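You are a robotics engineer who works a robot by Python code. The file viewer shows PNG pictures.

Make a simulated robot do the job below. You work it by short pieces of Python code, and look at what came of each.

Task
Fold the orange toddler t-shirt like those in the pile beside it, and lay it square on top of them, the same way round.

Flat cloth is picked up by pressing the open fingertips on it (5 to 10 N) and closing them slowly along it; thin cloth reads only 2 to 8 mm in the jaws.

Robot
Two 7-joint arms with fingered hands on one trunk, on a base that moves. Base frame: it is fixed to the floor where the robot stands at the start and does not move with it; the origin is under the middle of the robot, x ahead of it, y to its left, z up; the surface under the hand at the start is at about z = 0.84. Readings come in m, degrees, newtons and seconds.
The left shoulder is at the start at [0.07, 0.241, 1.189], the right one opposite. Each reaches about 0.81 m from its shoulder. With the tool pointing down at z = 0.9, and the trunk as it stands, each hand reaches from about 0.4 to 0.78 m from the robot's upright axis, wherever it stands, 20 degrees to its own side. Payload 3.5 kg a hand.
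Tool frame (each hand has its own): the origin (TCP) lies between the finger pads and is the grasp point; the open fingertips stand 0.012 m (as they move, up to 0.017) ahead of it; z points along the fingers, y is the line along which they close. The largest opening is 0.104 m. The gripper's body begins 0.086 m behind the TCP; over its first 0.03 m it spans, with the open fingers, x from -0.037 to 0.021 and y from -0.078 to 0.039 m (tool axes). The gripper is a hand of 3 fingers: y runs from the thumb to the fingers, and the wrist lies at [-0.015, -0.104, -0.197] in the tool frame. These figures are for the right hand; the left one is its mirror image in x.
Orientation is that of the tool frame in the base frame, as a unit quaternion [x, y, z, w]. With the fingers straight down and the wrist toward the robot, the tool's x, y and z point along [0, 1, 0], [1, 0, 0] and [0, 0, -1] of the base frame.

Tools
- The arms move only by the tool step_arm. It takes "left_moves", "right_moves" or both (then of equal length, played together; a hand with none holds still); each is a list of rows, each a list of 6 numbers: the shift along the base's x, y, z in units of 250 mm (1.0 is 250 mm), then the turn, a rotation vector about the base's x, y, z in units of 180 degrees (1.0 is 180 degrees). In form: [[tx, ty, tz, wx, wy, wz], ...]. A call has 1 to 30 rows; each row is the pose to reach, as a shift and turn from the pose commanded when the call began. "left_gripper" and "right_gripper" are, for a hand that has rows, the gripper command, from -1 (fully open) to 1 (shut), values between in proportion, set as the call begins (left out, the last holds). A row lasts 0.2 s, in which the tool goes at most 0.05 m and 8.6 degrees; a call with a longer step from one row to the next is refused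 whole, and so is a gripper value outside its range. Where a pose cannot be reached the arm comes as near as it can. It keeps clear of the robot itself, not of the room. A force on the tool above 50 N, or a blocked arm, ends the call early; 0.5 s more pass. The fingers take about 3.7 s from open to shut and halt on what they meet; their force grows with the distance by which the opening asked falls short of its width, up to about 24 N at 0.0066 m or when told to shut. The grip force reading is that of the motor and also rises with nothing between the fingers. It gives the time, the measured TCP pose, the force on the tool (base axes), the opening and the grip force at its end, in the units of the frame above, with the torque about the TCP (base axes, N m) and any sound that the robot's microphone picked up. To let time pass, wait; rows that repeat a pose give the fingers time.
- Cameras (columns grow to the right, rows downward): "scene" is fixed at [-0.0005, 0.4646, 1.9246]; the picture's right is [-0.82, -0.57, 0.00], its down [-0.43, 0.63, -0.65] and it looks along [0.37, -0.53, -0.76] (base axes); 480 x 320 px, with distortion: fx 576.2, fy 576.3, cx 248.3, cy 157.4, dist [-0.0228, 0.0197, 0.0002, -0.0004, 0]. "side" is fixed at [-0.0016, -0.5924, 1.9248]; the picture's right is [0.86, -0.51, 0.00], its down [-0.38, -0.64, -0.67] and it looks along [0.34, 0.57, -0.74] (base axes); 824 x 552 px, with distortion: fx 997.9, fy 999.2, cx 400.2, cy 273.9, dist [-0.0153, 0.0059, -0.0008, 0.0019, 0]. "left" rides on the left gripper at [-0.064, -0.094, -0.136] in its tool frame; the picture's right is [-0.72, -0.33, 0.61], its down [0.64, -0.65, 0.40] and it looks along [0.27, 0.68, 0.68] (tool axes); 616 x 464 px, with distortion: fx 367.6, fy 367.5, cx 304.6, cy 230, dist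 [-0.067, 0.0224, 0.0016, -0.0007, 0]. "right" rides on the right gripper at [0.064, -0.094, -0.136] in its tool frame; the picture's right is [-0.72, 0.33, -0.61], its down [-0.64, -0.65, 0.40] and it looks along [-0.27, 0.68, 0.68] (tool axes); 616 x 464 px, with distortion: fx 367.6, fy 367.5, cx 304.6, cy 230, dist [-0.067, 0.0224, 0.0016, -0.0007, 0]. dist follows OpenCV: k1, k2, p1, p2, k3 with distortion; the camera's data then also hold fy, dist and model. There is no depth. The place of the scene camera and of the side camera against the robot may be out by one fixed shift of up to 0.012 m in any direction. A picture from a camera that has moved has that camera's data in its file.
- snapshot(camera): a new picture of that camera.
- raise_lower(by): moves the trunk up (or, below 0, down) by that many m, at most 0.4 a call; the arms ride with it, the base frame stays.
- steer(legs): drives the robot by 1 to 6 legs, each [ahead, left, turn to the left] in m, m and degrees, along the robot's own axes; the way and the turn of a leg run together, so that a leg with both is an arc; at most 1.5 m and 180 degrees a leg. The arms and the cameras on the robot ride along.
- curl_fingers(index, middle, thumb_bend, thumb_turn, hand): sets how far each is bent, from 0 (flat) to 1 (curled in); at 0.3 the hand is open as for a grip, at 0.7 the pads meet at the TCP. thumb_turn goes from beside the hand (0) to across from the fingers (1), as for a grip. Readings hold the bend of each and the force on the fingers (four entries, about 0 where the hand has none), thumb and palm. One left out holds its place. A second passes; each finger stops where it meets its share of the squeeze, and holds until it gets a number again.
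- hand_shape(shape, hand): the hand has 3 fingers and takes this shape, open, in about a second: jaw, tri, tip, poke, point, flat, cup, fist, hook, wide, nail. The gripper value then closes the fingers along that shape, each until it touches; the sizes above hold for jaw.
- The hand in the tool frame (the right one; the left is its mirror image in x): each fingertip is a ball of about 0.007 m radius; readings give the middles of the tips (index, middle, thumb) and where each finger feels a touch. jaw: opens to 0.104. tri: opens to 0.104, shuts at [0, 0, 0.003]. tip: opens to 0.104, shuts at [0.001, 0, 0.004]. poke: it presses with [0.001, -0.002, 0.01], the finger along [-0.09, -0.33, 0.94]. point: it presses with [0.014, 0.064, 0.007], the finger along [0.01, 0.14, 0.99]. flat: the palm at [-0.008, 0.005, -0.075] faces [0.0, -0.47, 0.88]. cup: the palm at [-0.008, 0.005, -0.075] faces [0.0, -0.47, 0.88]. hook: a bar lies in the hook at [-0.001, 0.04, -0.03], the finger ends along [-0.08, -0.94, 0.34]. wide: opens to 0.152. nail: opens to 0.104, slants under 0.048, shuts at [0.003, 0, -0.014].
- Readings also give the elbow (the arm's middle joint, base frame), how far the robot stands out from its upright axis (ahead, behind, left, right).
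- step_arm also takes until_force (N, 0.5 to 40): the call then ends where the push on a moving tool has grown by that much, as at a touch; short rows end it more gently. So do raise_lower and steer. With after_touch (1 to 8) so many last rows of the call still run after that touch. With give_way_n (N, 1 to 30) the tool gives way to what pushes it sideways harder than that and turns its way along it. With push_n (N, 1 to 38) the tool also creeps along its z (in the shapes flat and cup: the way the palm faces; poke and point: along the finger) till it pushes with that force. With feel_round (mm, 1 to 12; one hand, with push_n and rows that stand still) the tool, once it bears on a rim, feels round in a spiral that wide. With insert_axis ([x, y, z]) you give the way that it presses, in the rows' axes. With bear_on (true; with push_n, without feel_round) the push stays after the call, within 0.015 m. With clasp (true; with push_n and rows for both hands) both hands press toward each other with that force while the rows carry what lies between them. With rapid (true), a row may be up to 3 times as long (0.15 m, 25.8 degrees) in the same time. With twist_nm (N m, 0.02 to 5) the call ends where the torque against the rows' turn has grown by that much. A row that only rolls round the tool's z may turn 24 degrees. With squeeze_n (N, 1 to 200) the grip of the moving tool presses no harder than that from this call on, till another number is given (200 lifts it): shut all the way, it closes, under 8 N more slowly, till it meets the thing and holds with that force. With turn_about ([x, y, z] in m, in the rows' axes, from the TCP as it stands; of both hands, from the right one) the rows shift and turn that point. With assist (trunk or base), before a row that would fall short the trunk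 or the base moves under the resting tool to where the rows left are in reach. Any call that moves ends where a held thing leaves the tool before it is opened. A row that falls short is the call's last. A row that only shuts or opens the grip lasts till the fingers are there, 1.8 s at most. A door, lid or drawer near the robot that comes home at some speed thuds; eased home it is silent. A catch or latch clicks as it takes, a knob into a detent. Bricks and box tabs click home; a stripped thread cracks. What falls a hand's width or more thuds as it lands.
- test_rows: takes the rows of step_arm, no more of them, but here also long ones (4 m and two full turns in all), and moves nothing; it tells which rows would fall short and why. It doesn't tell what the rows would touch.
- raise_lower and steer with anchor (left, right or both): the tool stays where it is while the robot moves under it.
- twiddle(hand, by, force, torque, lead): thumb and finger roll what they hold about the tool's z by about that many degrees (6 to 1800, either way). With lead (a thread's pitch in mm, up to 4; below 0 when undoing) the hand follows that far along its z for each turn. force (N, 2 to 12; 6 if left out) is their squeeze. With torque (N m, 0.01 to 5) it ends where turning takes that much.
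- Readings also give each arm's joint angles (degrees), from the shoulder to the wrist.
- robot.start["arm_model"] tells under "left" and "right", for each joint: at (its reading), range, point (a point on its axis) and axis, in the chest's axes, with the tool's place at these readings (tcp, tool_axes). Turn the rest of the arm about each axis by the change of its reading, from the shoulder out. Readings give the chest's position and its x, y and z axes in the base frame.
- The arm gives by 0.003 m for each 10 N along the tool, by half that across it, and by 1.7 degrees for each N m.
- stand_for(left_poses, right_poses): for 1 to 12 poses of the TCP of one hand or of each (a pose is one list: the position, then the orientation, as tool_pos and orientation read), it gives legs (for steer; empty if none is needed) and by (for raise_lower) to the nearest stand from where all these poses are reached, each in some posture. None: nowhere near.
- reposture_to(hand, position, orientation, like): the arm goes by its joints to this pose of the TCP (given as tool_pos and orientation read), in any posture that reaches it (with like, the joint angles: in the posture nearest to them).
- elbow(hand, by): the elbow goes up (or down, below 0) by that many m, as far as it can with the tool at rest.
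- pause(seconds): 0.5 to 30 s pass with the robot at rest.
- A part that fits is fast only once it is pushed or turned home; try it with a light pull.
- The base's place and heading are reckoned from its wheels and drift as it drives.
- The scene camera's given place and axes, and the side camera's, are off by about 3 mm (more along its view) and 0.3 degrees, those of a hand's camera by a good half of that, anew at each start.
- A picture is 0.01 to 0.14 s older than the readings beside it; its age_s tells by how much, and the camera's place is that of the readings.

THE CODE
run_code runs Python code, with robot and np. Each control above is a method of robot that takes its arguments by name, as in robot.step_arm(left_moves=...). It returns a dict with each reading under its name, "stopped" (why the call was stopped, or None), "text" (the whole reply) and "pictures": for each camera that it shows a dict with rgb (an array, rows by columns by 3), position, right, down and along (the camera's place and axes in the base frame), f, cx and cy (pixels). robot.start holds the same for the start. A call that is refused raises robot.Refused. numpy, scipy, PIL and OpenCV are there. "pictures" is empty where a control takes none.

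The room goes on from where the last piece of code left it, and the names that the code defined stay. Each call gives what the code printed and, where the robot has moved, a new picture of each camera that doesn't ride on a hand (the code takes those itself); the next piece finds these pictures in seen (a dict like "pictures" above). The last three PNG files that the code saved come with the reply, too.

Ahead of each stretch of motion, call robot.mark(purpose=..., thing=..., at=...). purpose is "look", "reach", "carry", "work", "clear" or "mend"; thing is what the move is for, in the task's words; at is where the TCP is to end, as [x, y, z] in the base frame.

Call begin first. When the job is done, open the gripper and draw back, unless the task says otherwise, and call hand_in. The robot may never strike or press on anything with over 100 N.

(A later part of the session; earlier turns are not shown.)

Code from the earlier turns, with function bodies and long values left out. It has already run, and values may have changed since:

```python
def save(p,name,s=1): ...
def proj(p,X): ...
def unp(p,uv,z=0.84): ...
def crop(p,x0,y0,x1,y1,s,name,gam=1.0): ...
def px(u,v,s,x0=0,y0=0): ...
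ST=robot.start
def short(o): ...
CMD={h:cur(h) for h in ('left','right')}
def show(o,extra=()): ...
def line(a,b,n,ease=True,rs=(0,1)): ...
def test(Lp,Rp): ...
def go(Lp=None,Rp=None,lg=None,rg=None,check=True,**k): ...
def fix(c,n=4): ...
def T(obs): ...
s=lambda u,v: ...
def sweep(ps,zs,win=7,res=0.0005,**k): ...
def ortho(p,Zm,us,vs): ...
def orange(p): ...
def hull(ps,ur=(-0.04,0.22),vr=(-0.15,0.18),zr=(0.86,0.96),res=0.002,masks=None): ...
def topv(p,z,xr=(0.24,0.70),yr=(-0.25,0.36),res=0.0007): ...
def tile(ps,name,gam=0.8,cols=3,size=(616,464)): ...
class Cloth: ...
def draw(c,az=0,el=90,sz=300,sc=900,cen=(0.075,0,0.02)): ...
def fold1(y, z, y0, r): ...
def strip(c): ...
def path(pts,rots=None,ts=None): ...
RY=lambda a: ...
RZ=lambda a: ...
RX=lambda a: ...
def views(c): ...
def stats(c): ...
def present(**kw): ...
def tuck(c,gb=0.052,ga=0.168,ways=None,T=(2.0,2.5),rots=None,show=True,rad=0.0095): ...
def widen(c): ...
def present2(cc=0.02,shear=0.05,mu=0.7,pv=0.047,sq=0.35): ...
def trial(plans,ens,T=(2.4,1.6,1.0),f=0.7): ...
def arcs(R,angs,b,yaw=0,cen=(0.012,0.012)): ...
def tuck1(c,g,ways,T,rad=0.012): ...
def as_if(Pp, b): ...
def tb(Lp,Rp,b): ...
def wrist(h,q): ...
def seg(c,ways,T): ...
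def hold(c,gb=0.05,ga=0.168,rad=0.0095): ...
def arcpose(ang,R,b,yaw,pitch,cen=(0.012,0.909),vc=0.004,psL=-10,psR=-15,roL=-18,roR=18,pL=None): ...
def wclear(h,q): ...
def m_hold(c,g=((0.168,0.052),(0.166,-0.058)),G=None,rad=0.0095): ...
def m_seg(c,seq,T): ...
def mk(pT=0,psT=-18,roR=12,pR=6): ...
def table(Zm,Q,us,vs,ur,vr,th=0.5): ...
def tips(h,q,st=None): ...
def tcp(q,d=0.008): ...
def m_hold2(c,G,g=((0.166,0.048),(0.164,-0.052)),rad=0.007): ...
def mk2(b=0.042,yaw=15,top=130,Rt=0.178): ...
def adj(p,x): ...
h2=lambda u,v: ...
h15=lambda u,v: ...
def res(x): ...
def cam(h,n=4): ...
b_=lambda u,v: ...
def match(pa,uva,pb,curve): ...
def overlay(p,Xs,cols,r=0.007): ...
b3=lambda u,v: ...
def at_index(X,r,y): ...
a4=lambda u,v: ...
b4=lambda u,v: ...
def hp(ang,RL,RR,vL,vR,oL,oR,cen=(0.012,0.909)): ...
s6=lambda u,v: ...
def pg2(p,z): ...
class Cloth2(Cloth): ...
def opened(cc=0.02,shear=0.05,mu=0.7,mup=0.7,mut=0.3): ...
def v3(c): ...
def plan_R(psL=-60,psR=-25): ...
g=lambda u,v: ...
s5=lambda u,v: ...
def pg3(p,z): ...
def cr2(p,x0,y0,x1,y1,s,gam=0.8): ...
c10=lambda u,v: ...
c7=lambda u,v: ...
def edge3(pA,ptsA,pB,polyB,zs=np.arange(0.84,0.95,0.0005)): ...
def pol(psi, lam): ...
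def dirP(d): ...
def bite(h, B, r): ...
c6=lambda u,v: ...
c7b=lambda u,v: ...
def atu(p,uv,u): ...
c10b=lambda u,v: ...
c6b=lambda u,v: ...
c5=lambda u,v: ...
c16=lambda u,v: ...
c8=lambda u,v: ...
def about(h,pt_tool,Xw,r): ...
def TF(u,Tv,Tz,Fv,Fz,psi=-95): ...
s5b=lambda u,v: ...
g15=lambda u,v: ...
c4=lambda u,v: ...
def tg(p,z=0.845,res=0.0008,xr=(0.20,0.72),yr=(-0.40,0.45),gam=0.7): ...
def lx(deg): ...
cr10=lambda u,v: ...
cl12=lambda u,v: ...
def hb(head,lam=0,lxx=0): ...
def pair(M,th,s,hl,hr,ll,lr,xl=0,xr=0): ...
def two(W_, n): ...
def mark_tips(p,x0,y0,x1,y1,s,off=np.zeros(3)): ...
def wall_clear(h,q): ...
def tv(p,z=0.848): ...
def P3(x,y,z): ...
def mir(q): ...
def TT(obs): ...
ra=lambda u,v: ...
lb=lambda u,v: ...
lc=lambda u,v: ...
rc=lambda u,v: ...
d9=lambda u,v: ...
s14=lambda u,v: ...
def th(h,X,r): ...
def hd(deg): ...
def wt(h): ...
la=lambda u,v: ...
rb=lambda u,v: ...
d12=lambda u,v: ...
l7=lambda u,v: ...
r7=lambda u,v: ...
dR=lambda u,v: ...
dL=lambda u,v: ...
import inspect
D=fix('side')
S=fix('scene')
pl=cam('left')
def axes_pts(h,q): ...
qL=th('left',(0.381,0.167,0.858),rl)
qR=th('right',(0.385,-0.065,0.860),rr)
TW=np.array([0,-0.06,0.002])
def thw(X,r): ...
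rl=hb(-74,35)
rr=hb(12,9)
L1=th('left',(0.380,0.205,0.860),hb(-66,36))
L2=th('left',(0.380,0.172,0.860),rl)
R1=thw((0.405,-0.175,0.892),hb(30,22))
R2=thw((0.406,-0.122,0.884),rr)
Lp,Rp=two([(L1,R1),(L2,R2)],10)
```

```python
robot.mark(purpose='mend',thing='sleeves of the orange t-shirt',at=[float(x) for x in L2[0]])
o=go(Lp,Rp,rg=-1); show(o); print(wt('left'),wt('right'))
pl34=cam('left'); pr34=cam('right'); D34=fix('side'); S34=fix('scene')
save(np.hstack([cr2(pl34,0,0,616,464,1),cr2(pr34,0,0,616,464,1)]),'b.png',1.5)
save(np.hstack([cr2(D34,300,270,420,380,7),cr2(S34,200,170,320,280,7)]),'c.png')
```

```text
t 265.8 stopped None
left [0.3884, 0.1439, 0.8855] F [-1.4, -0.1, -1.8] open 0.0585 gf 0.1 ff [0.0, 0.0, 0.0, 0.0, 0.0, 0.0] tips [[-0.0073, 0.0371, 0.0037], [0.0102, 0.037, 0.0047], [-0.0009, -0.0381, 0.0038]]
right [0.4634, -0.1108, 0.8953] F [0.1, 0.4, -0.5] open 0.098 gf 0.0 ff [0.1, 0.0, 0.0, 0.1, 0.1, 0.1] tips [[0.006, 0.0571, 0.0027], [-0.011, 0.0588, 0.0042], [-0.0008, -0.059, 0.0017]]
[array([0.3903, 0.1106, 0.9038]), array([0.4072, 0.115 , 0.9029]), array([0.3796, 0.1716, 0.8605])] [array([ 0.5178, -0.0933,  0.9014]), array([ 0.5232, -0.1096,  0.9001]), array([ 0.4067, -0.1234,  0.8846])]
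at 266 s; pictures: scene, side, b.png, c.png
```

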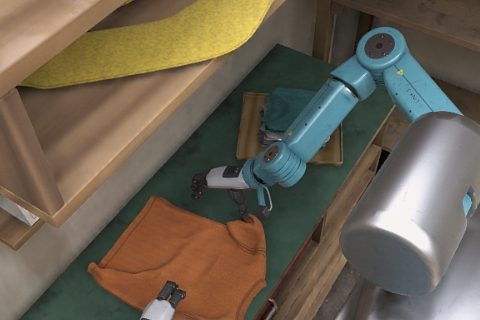

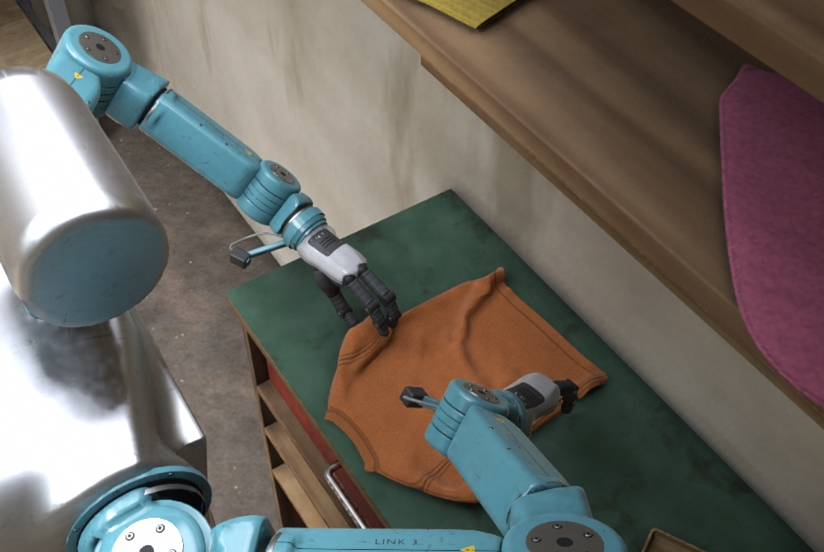

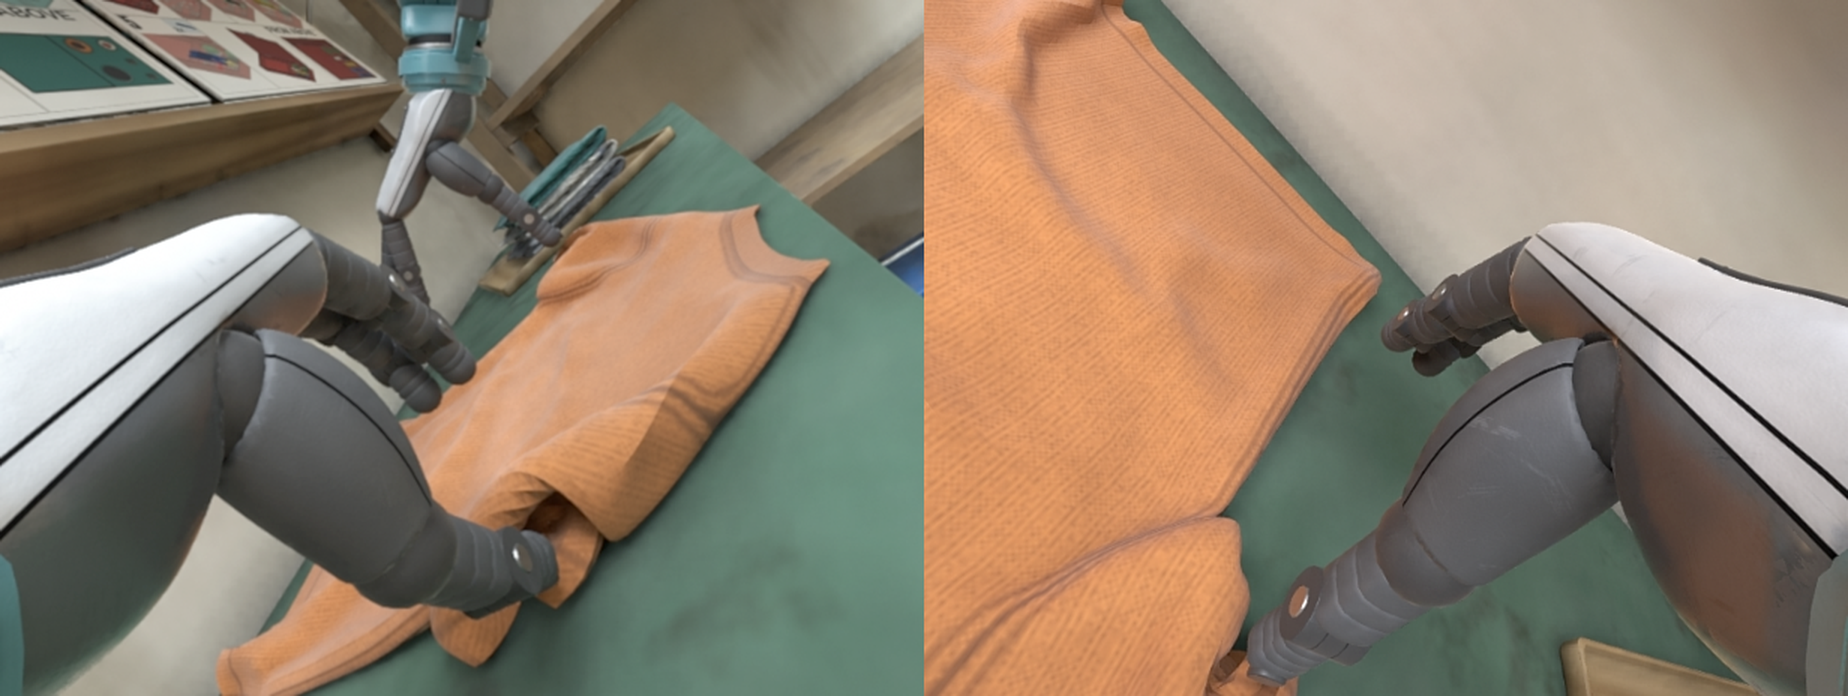

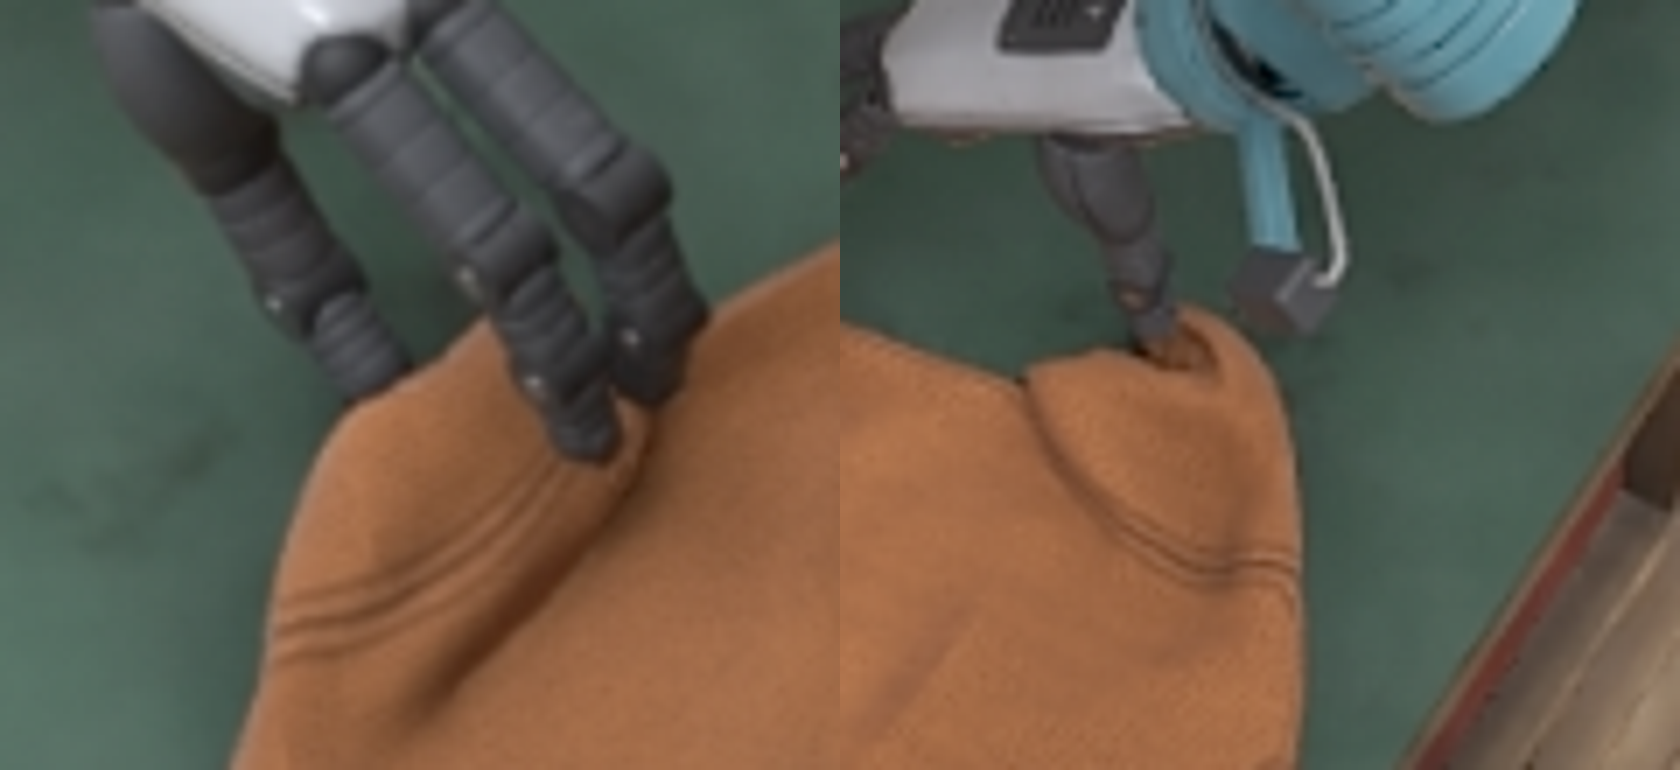

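```python
crop(pl34,280,290,450,460,7,'a.png',0.7)
crop(pr34,130,320,300,464,7,'b.png',0.7)
```

```text
at 266 s; pictures: a.png, b.png
```

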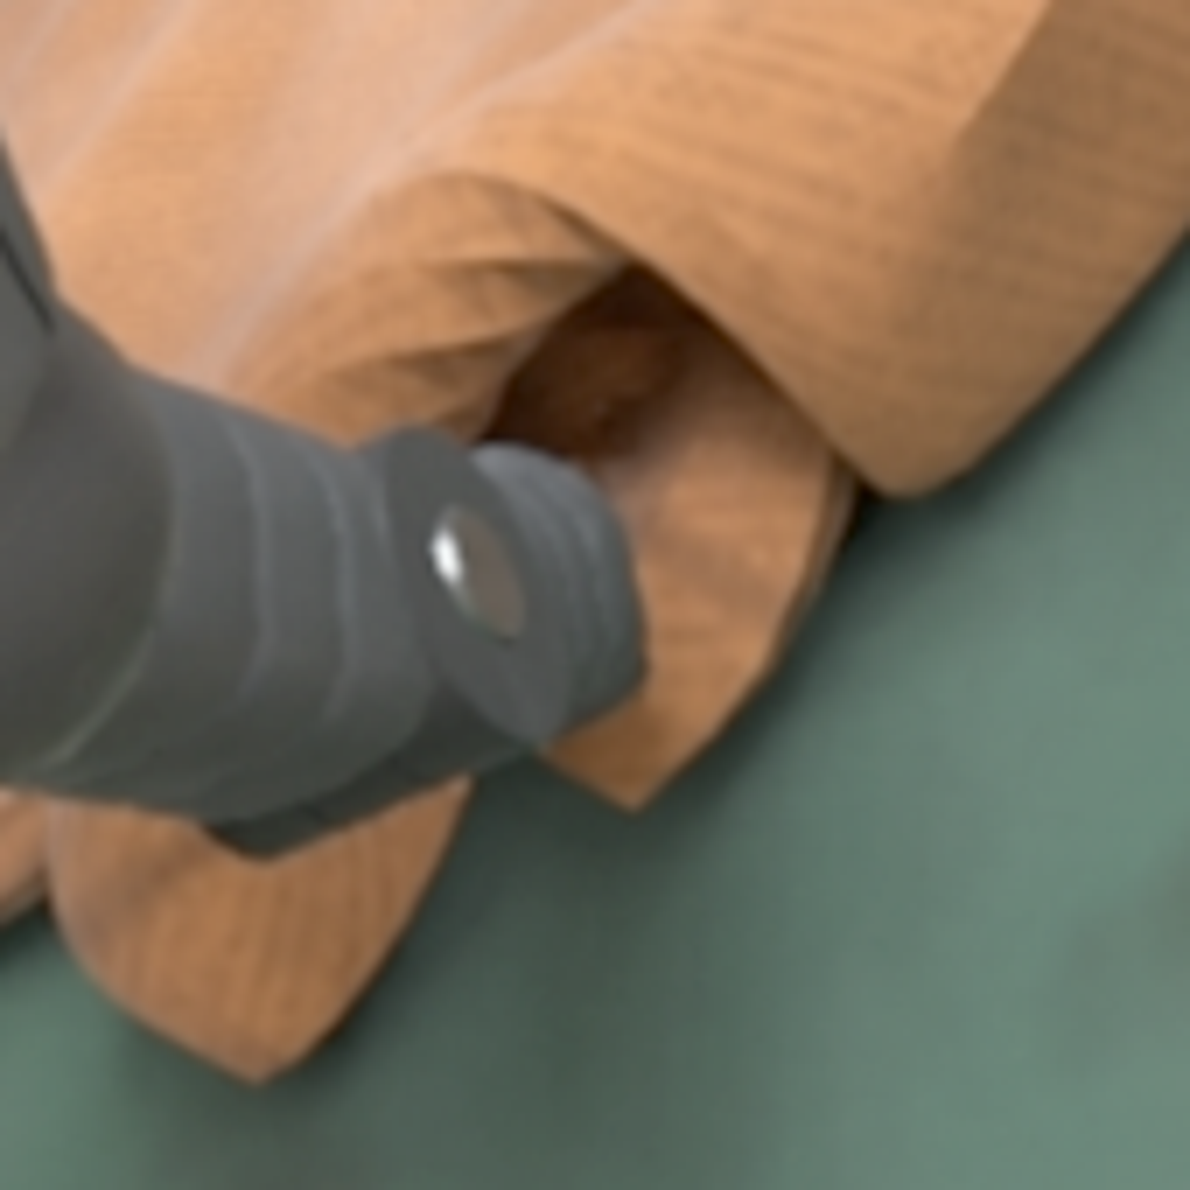

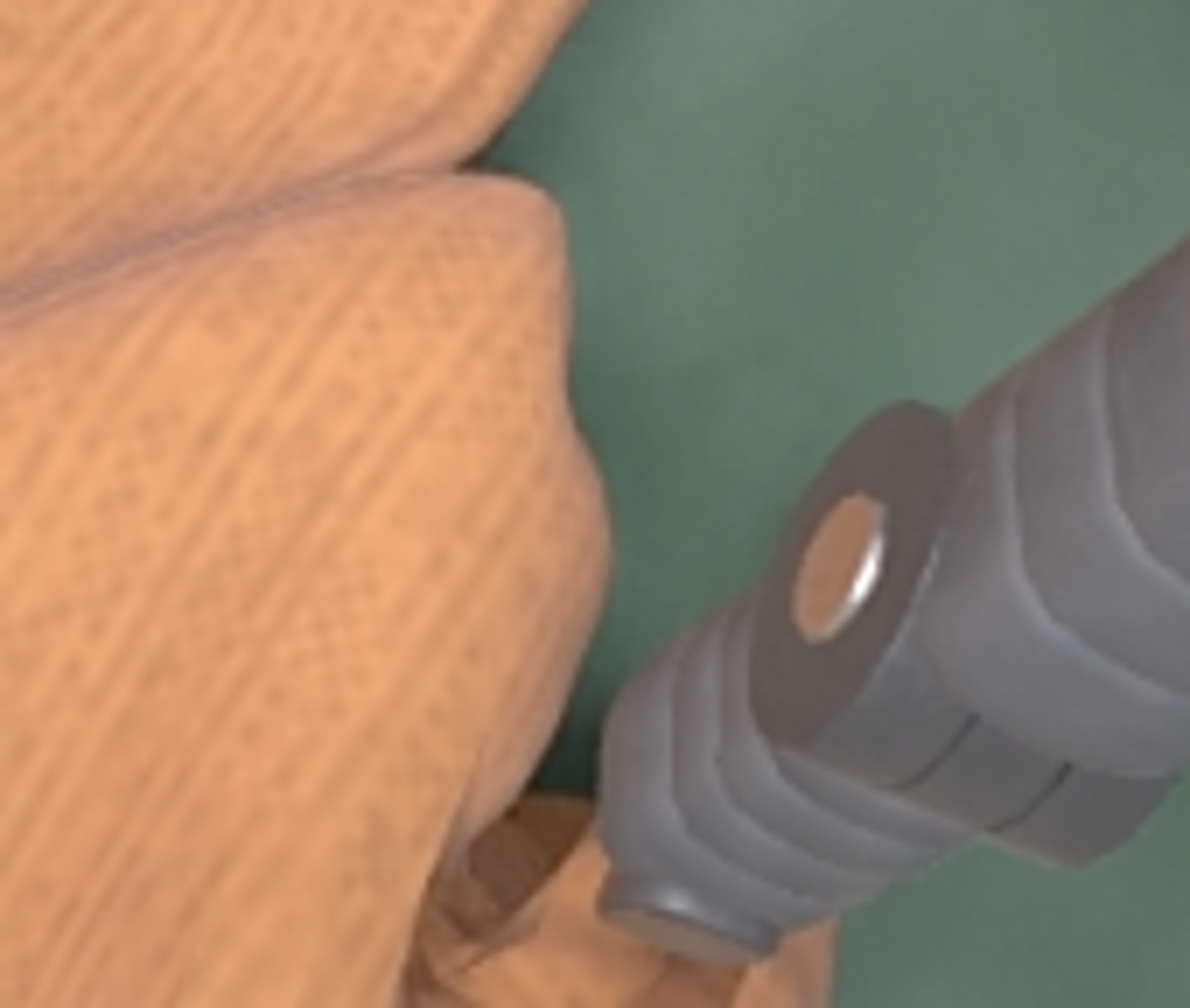

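```python
print(TT([(pl,px(625,865,7,360,130)),(pl34,px(635,810,7,280,290))]))
print(TT([(pl,px(315,1030,7,360,130)),(pl34,px(258,1085,7,280,290))]))
print(TT([(pl,px(770,780,7,360,130)),(pl34,px(775,665,7,280,290))]))
for nm,(u,v) in dict(edge=(535,798),edge2=(595,798),floor=(500,870),stitch=(470,925),dome=(610,530),dome2=(460,850)).items():
    q=px(u,v,7,130,320); print(nm,[np.round(unp(pr34,[q],z)[0],4) for z in (0.845,0.852,0.86,0.87)])
for nm,(u,v) in dict(edge=(1190,340),floor=(1240,350),stitch=(1240,290),pit=(1305,375)).items():
    q=px(u-880,v,11,215,190); print('S',nm,[np.round(unp(S,[q],z)[0],4) for z in (0.845,0.852,0.86,0.87)])
for nm,(u,v) in dict(edge=(600,420),floor=(520,440),pit=(440,430)).items():
    q=px(u,v,11,440,440); print('D',nm,[np.round(unp(D,[q],z)[0],4) for z in (0.845,0.852,0.86,0.87)])
```

```text
(array([0.3821, 0.1751, 0.8445]), array([0.0004, 0.0004]))
(array([0.415 , 0.1829, 0.8417]), array([0.0007, 0.0007]))
(array([0.3739, 0.1665, 0.8428]), array([0.0002, 0.0002]))
edge [array([ 0.4144, -0.1258,  0.845 ]), array([ 0.4112, -0.1235,  0.852 ]), array([ 0.4076, -0.1208,  0.86  ]), array([ 0.403 , -0.1175,  0.87  ])]
edge2 [array([ 0.4172, -0.1293,  0.845 ]), array([ 0.4139, -0.1269,  0.852 ]), array([ 0.4101, -0.124 ,  0.86  ]), array([ 0.4053, -0.1205,  0.87  ])]
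floor [array([ 0.4097, -0.1266,  0.845 ]), array([ 0.4067, -0.1242,  0.852 ]), array([ 0.4032, -0.1215,  0.86  ]), array([ 0.3989, -0.1181,  0.87  ])]
stitch [array([ 0.406 , -0.1269,  0.845 ]), array([ 0.4032, -0.1245,  0.852 ]), array([ 0.3999, -0.1218,  0.86  ]), array([ 0.3958, -0.1184,  0.87  ])]
dome [array([ 0.4312, -0.1195,  0.845 ]), array([ 0.4273, -0.1174,  0.852 ]), array([ 0.4229, -0.115 ,  0.86  ]), array([ 0.4173, -0.112 ,  0.87  ])]
dome2 [array([ 0.4088, -0.1236,  0.845 ]), array([ 0.4059, -0.1213,  0.852 ]), array([ 0.4025, -0.1188,  0.86  ]), array([ 0.3982, -0.1156,  0.87  ])]
S edge [array([ 0.4179, -0.1284,  0.845 ]), array([ 0.4151, -0.1245,  0.852 ]), array([ 0.412 , -0.1201,  0.86  ]), array([ 0.4081, -0.1146,  0.87  ])]
S floor [array([ 0.4081, -0.1321,  0.845 ]), array([ 0.4055, -0.1282,  0.852 ]), array([ 0.4024, -0.1238,  0.86  ]), array([ 0.3986, -0.1182,  0.87  ])]
S stitch [array([ 0.4165, -0.1442,  0.845 ]), array([ 0.4137, -0.1403,  0.852 ]), array([ 0.4106, -0.1357,  0.86  ]), array([ 0.4067, -0.1301,  0.87  ])]
S pit [array([ 0.3939, -0.1346,  0.845 ]), array([ 0.3913, -0.1307,  0.852 ]), array([ 0.3883, -0.1262,  0.86  ]), array([ 0.3846, -0.1206,  0.87  ])]
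D edge [array([ 0.4154, -0.1171,  0.845 ]), array([ 0.4127, -0.1203,  0.852 ]), array([ 0.4095, -0.1238,  0.86  ]), array([ 0.4056, -0.1283,  0.87  ])]
D floor [array([ 0.4064, -0.1146,  0.845 ]), array([ 0.4037, -0.1178,  0.852 ]), array([ 0.4006, -0.1214,  0.86  ]), array([ 0.3968, -0.1259,  0.87  ])]
D pit [array([ 0.3995, -0.109 ,  0.845 ]), array([ 0.3968, -0.1122,  0.852 ]), array([ 0.3938, -0.1159,  0.86  ]), array([ 0.39  , -0.1204,  0.87  ])]
at 266 s; pictures: none, as the robot has not moved
```

```python
L3=th('left',(0.383,0.166,0.8545),rl); R3=th('right',(0.4065,-0.1245,0.8545),rr)
Lp=line(CMD['left'],L3,4); Rp=line(CMD['right'],R3,4)
o=go(Lp,Rp); show(o)
o=go([L3]*4,[R3]*4,push_n=3.5); show(o); print(wt('left'),wt('right')); print(o['text'][:300])
pl35=cam('left'); pr35=cam('right')
save(np.hstack([cr2(pl35,0,0,616,464,1),cr2(pr35,0,0,616,464,1)]),'b.png',1.5)
```

```text
t 269.6 stopped None
left [0.3922, 0.1383, 0.8797] F [-1.5, 0.0, -1.7] open 0.0585 gf 0.0 ff [0.0, 0.1, 0.0, 0.0, 0.0, 0.0] tips [[-0.0073, 0.0371, 0.0037], [0.0102, 0.037, 0.0047], [-0.0009, -0.0381, 0.0038]]
right [0.4635, -0.1118, 0.8657] F [-0.1, 0.4, 0.0] open 0.098 gf 0.0 ff [0.0, 0.0, 0.1, 0.0, 0.0, 0.1] tips [[0.006, 0.0571, 0.0027], [-0.011, 0.0588, 0.0042], [-0.0008, -0.059, 0.0017]]
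t 271.0 stopped None
left [0.3928, 0.1342, 0.8745] F [-1.2, 0.7, -0.8] open 0.0585 gf 0.1 ff [0.1, 0.1, 0.0, 0.1, 0.0, 0.0] tips [[-0.0073, 0.0371, 0.0037], [0.0102, 0.037, 0.0047], [-0.0009, -0.0381, 0.0038]]
right [0.4631, -0.1116, 0.8606] F [0.9, 0.5, 1.7] open 0.098 gf 0.1 ff [0.0, 0.0, 0.0, 0.0, 0.0, 0.1] tips [[0.006, 0.0571, 0.0027], [-0.011, 0.0588, 0.0042], [-0.0008, -0.059, 0.0017]]
[array([0.3947, 0.1009, 0.8928]), array([0.4116, 0.1053, 0.8919]), array([0.384 , 0.1619, 0.8495])] [array([ 0.5175, -0.094 ,  0.8666]), array([ 0.5229, -0.1103,  0.8654]), array([ 0.4065, -0.1243,  0.85  ])]
clock: 271.0
left_tool_pos: [0.3928, 0.1342, 0.8745]
left_orientation: [0.944, 0.132, 0.043, 0.298]
left_contact_force: [-1.2, 0.7, -0.8]
left_mean force: [-1.06, 0.08, -1.52]
left_moment: [-0.25, -0.12, 0.11]
left_opening: 0.0585
left_gripper_force: 0.1
left_shape: jaw
left_bend: [0.47, 0.47, 0.49,
at 271 s; pictures: scene, side, b.png
```

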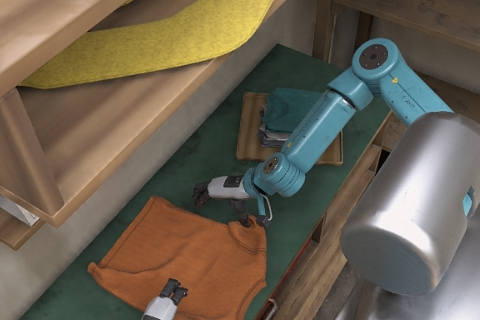

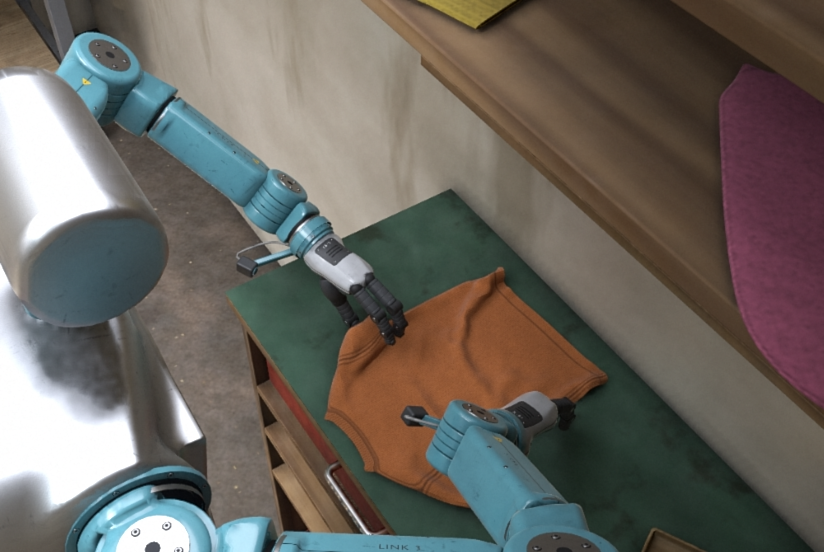

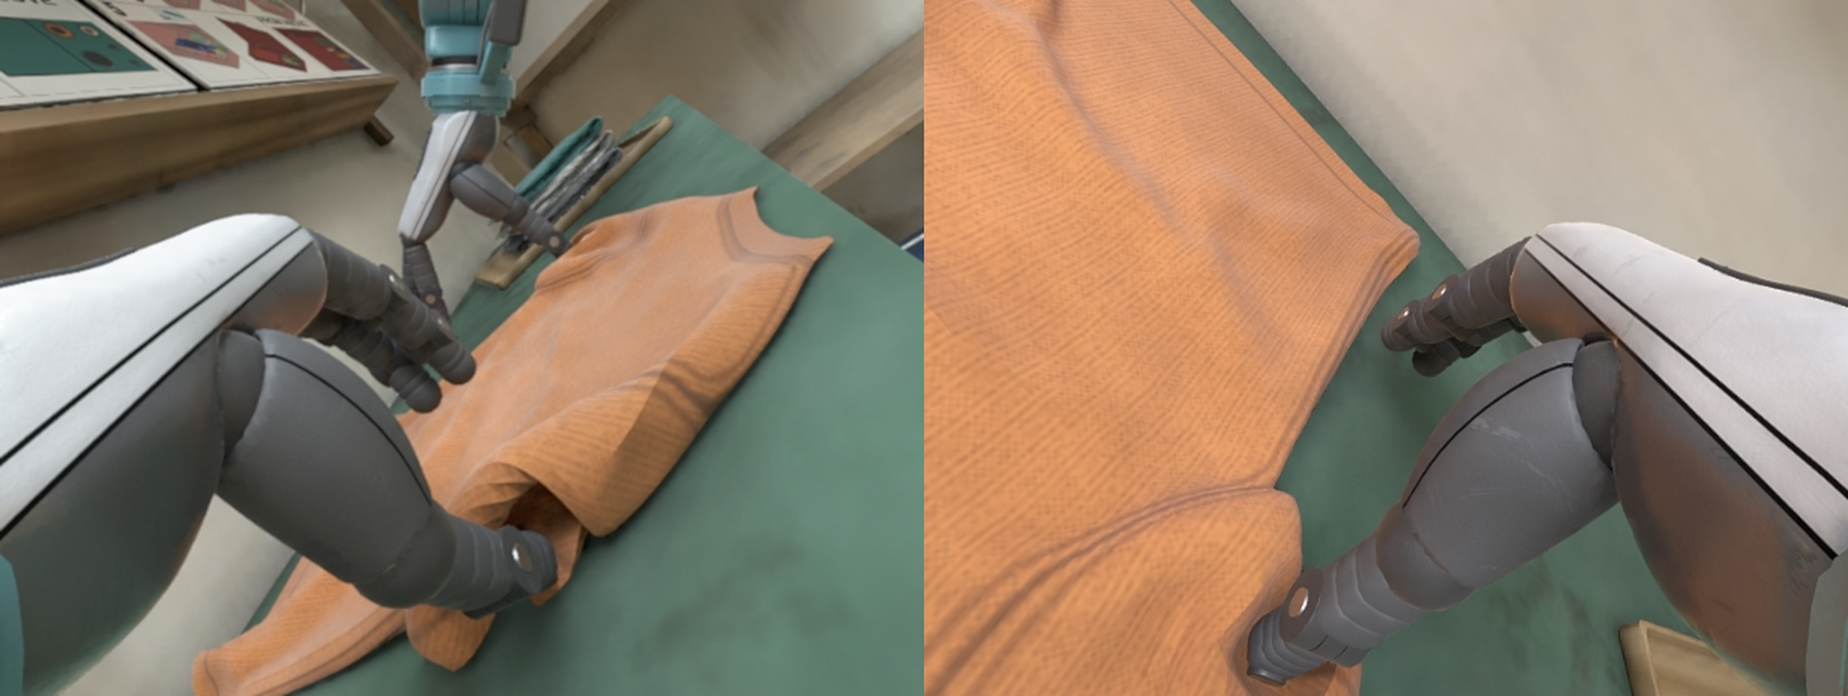

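```python
cL=CMD['left']; cR=CMD['right']
L4=(cL[0]+P3(-0.020,0.056,0),cL[1]); R4=(cR[0]+P3(0.0,-0.028,0),cR[1])
Lp=[cL]*3+line(cL,L4,8); Rp=[cR]*3+line(cR,R4,8)
o=go(Lp,Rp,push_n=3.5); show(o); print(wt('left'),wt('right'))
pl36=cam('left'); pr36=cam('right'); D36=fix('side'); S36=fix('scene')
save(np.hstack([cr2(pl36,0,0,616,464,1),cr2(pr36,0,0,616,464,1)]),'b.png',1.5)
save(np.hstack([tv(D36),tv(S36)])[:, :1900],'a.png')
```

```text
t 276.0 stopped None
left [0.3764, 0.176, 0.8685] F [1.9, -8.2, 15.1] open 0.0635 gf 0.1 ff [0.0, 0.0, 0.0, 0.1, 0.0, 0.1] tips [[-0.0073, 0.0371, 0.0037], [0.0102, 0.037, 0.0047], [0.0001, -0.03, 0.003]]
right [0.4636, -0.1397, 0.8596] F [-0.6, 2.2, 4.3] open 0.093 gf 0.0 ff [0.0, 0.0, 0.0, 0.0, 0.0, 0.1] tips [[0.006, 0.0571, 0.0027], [-0.011, 0.0588, 0.0042], [-0.0003, -0.0547, 0.0019]]
[array([0.378 , 0.1428, 0.887 ]), array([0.395 , 0.147 , 0.8861]), array([0.3705, 0.1979, 0.8487])] [array([ 0.518 , -0.1223,  0.8656]), array([ 0.5234, -0.1385,  0.8644]), array([ 0.411 , -0.1509,  0.8494])]
at 277 s; pictures: scene, side, b.png, a.png
```

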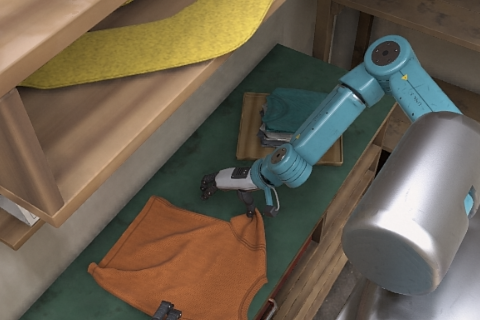

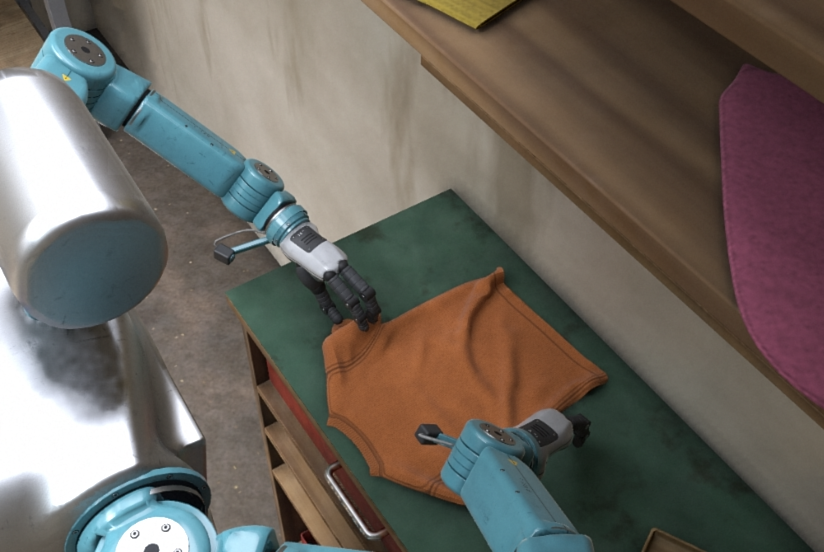

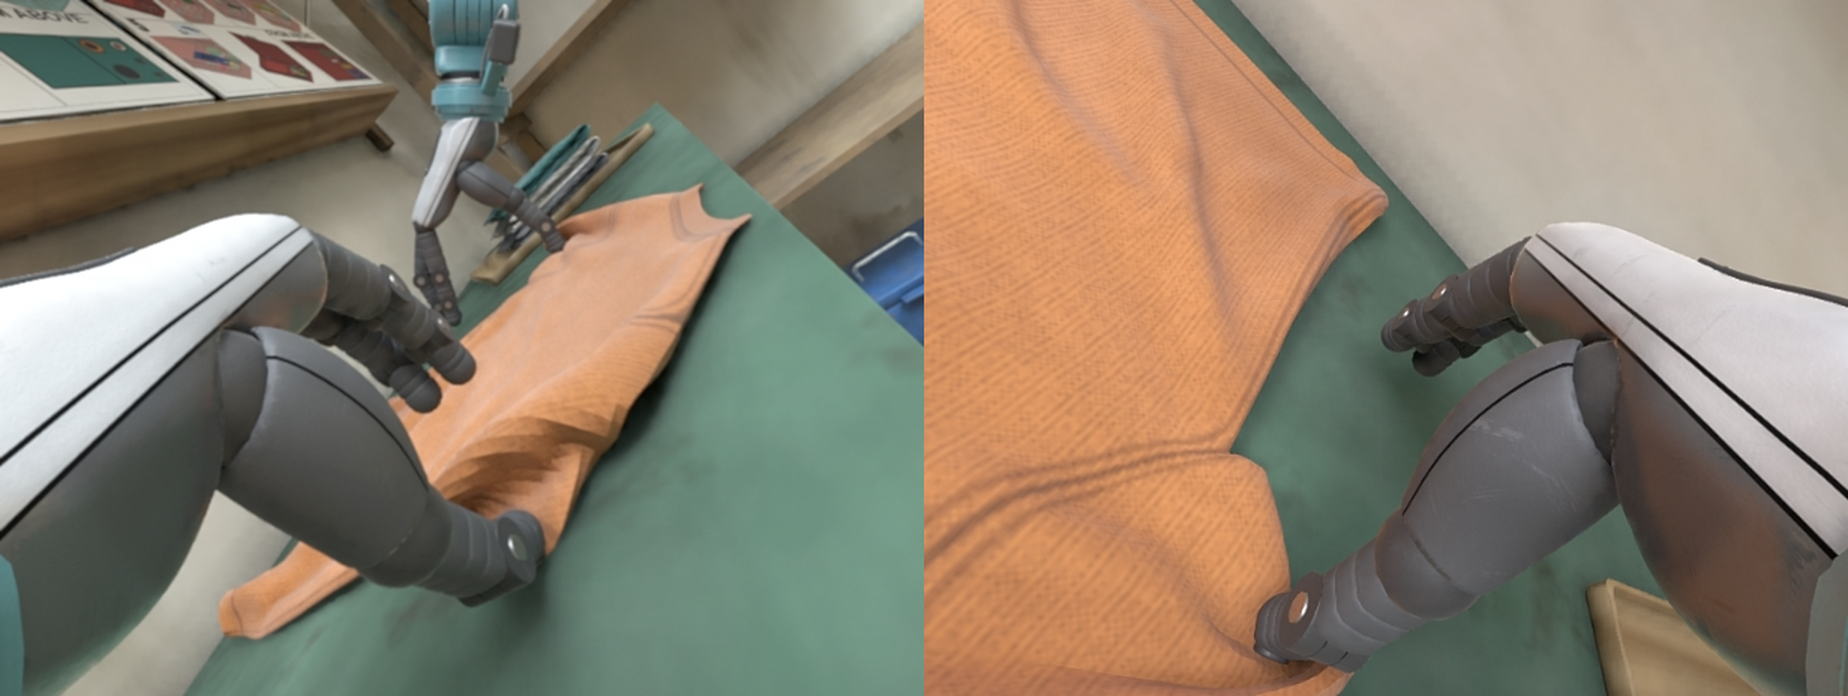

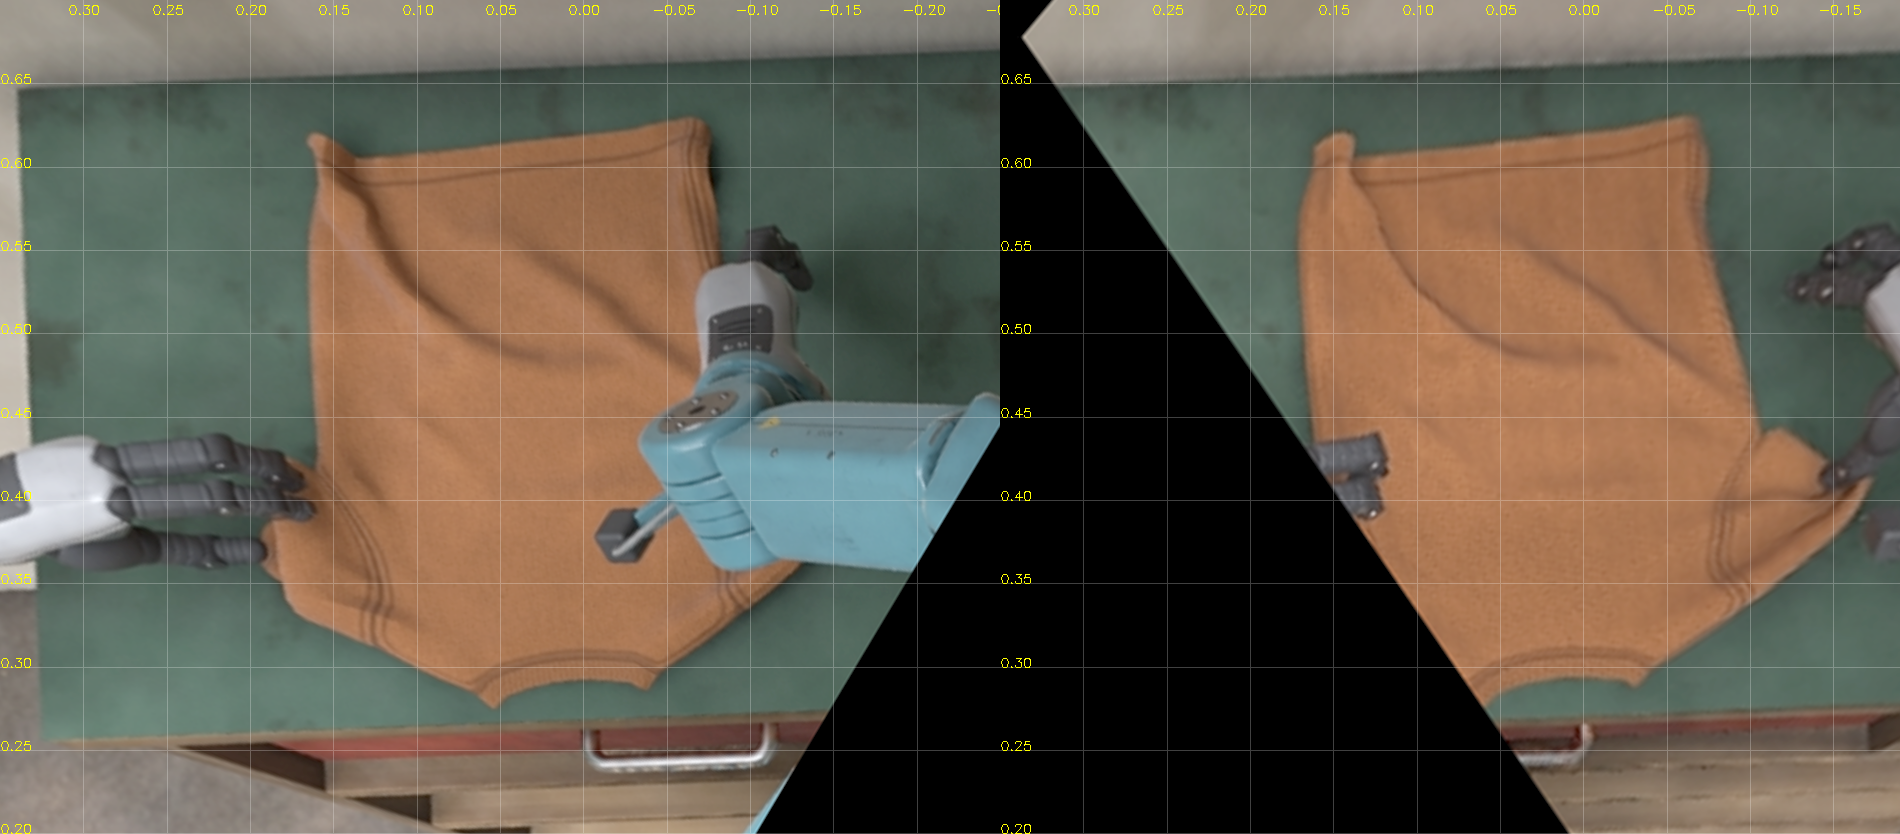

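```python
cL=CMD['left']; cR=CMD['right']
Lw=[(cL[0]+P3(-0.002,0.004,0.0035),cL[1]),(cL[0]+P3(-0.006,0.014,0.004),cL[1]),(cL[0]+P3(-0.010,0.026,0.004),cL[1])]
Lp=[Lw[0]]+line(Lw[0],Lw[2],6)
Rp=[cR]+line(cR,(cR[0]+P3(-0.012,-0.016,0),cR[1]),6)
o=go(Lp,Rp); show(o); print(wt('left'),wt('right'))
pl37=cam('left'); pr37=cam('right'); D37=fix('side'); S37=fix('scene')
save(np.hstack([cr2(pl37,0,0,616,464,1),cr2(pr37,0,0,616,464,1)]),'b.png',1.5)
save(np.hstack([tv(D37),tv(S37)[:,100:]]),'a.png')
```

```text
t 280.3 stopped None
left [0.3655, 0.2037, 0.8681] F [-0.2, -5.2, 7.5] open 0.0645 gf 0.1 ff [0.0, 0.1, 0.0, 0.0, 0.0, 0.0] tips [[-0.0073, 0.0371, 0.0037], [0.0102, 0.037, 0.0047], [-0.0006, -0.0354, -0.0012]]
right [0.4527, -0.1549, 0.8599] F [0.7, 2.1, 2.5] open 0.0917 gf 0.1 ff [0.1, 0.0, 0.0, 0.0, 0.1, 0.0] tips [[0.006, 0.0571, 0.0027], [-0.011, 0.0588, 0.0042], [0.0009, -0.051, 0.0016]]
[array([0.3672, 0.1705, 0.8864]), array([0.3842, 0.1747, 0.8855]), array([0.3569, 0.2321, 0.8487])] [array([ 0.5071, -0.1374,  0.866 ]), array([ 0.5125, -0.1537,  0.8647]), array([ 0.4034, -0.1643,  0.8505])]
at 281 s; pictures: scene, side, b.png, a.png
```

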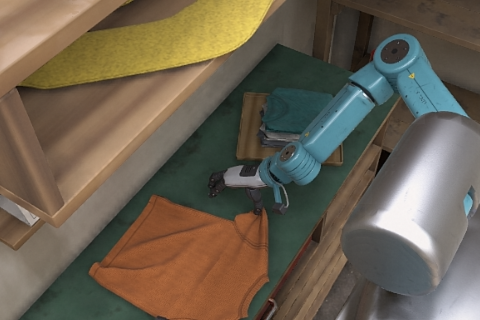

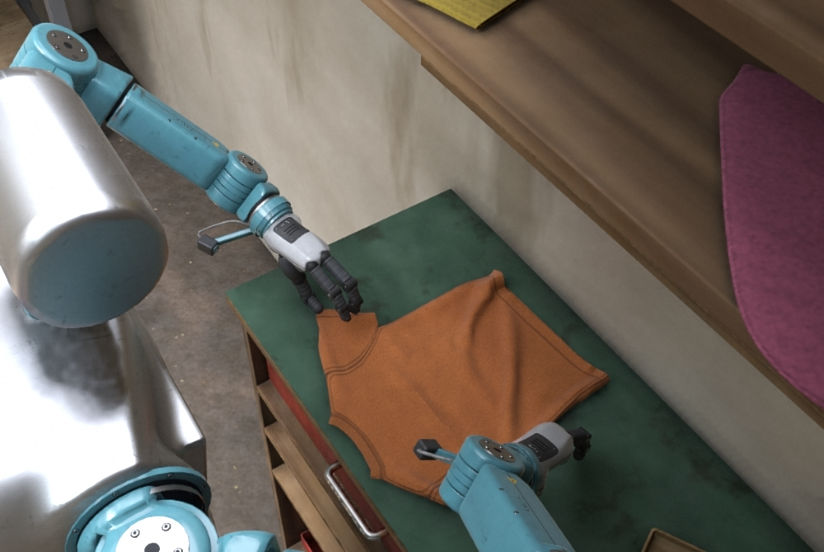

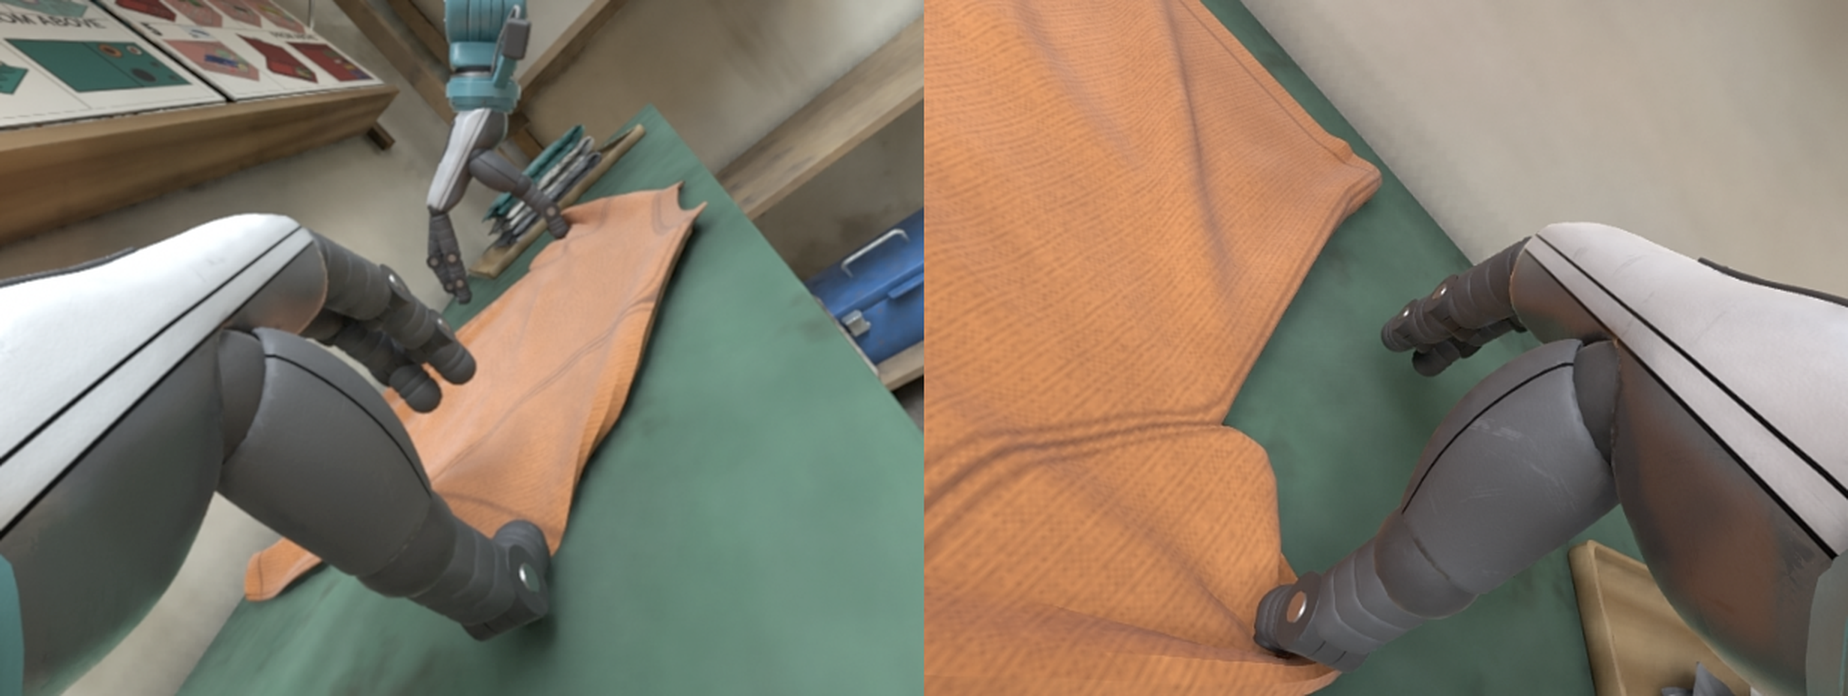

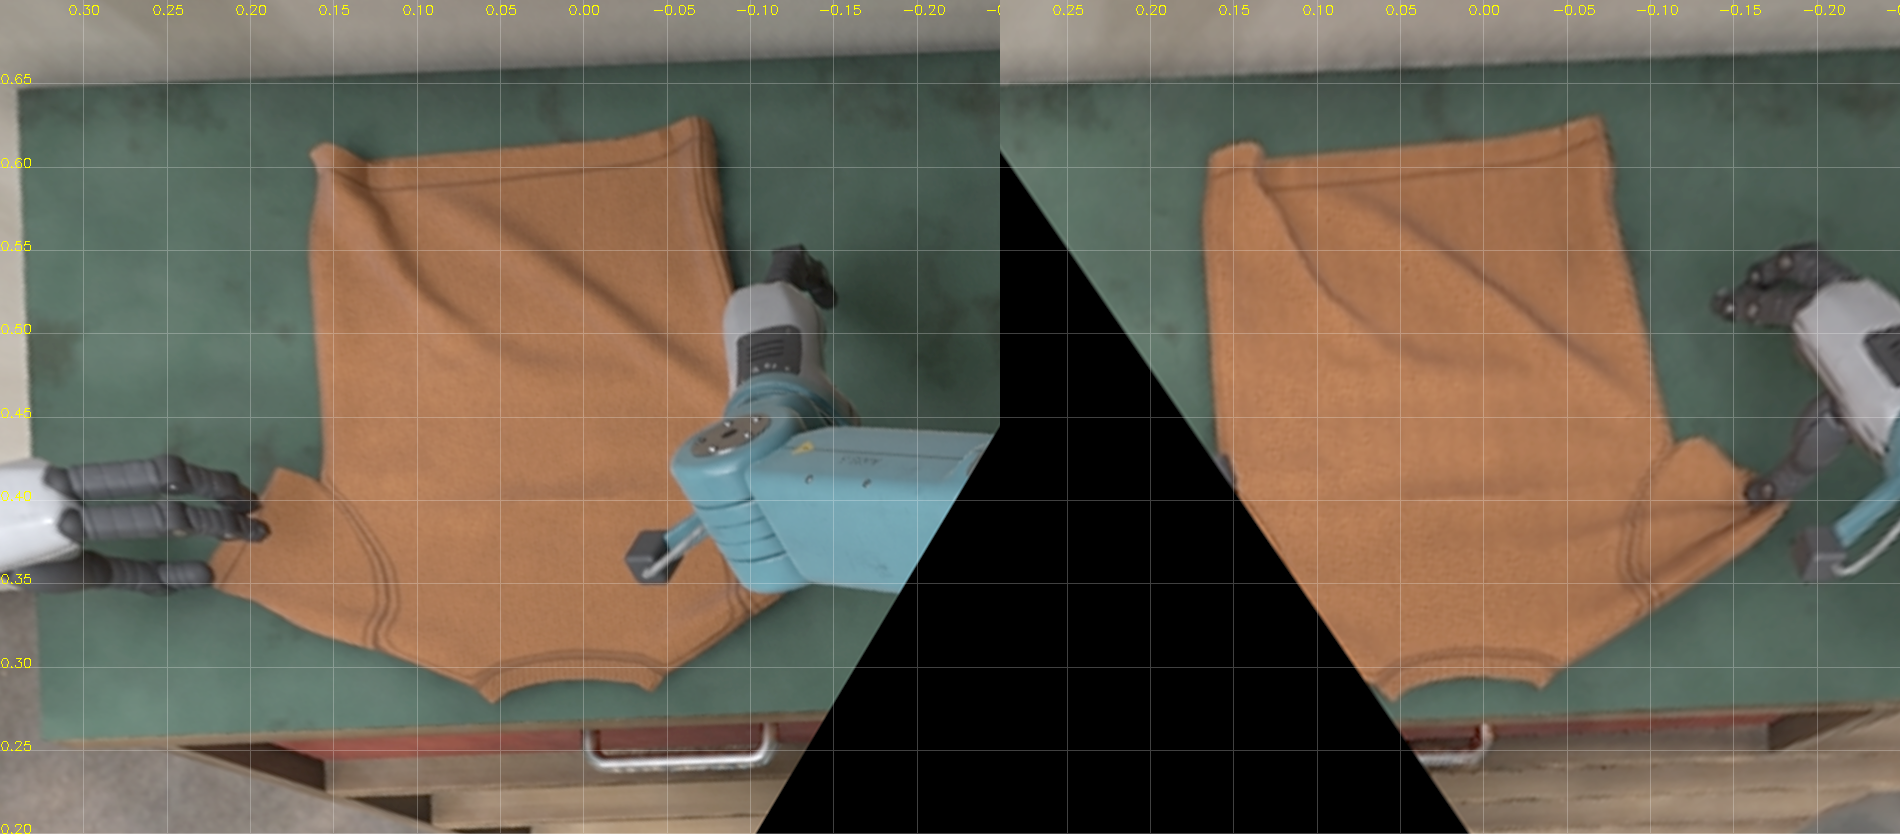

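```python
save(np.hstack([cr2(S37,215,180,295,260,11),cr2(pl37,340,110,420,190,11)]),'c.png')
crop(pr37,0,300,330,464,5,'b.png',0.9)
```

```text
at 281 s; pictures: c.png, b.png
```

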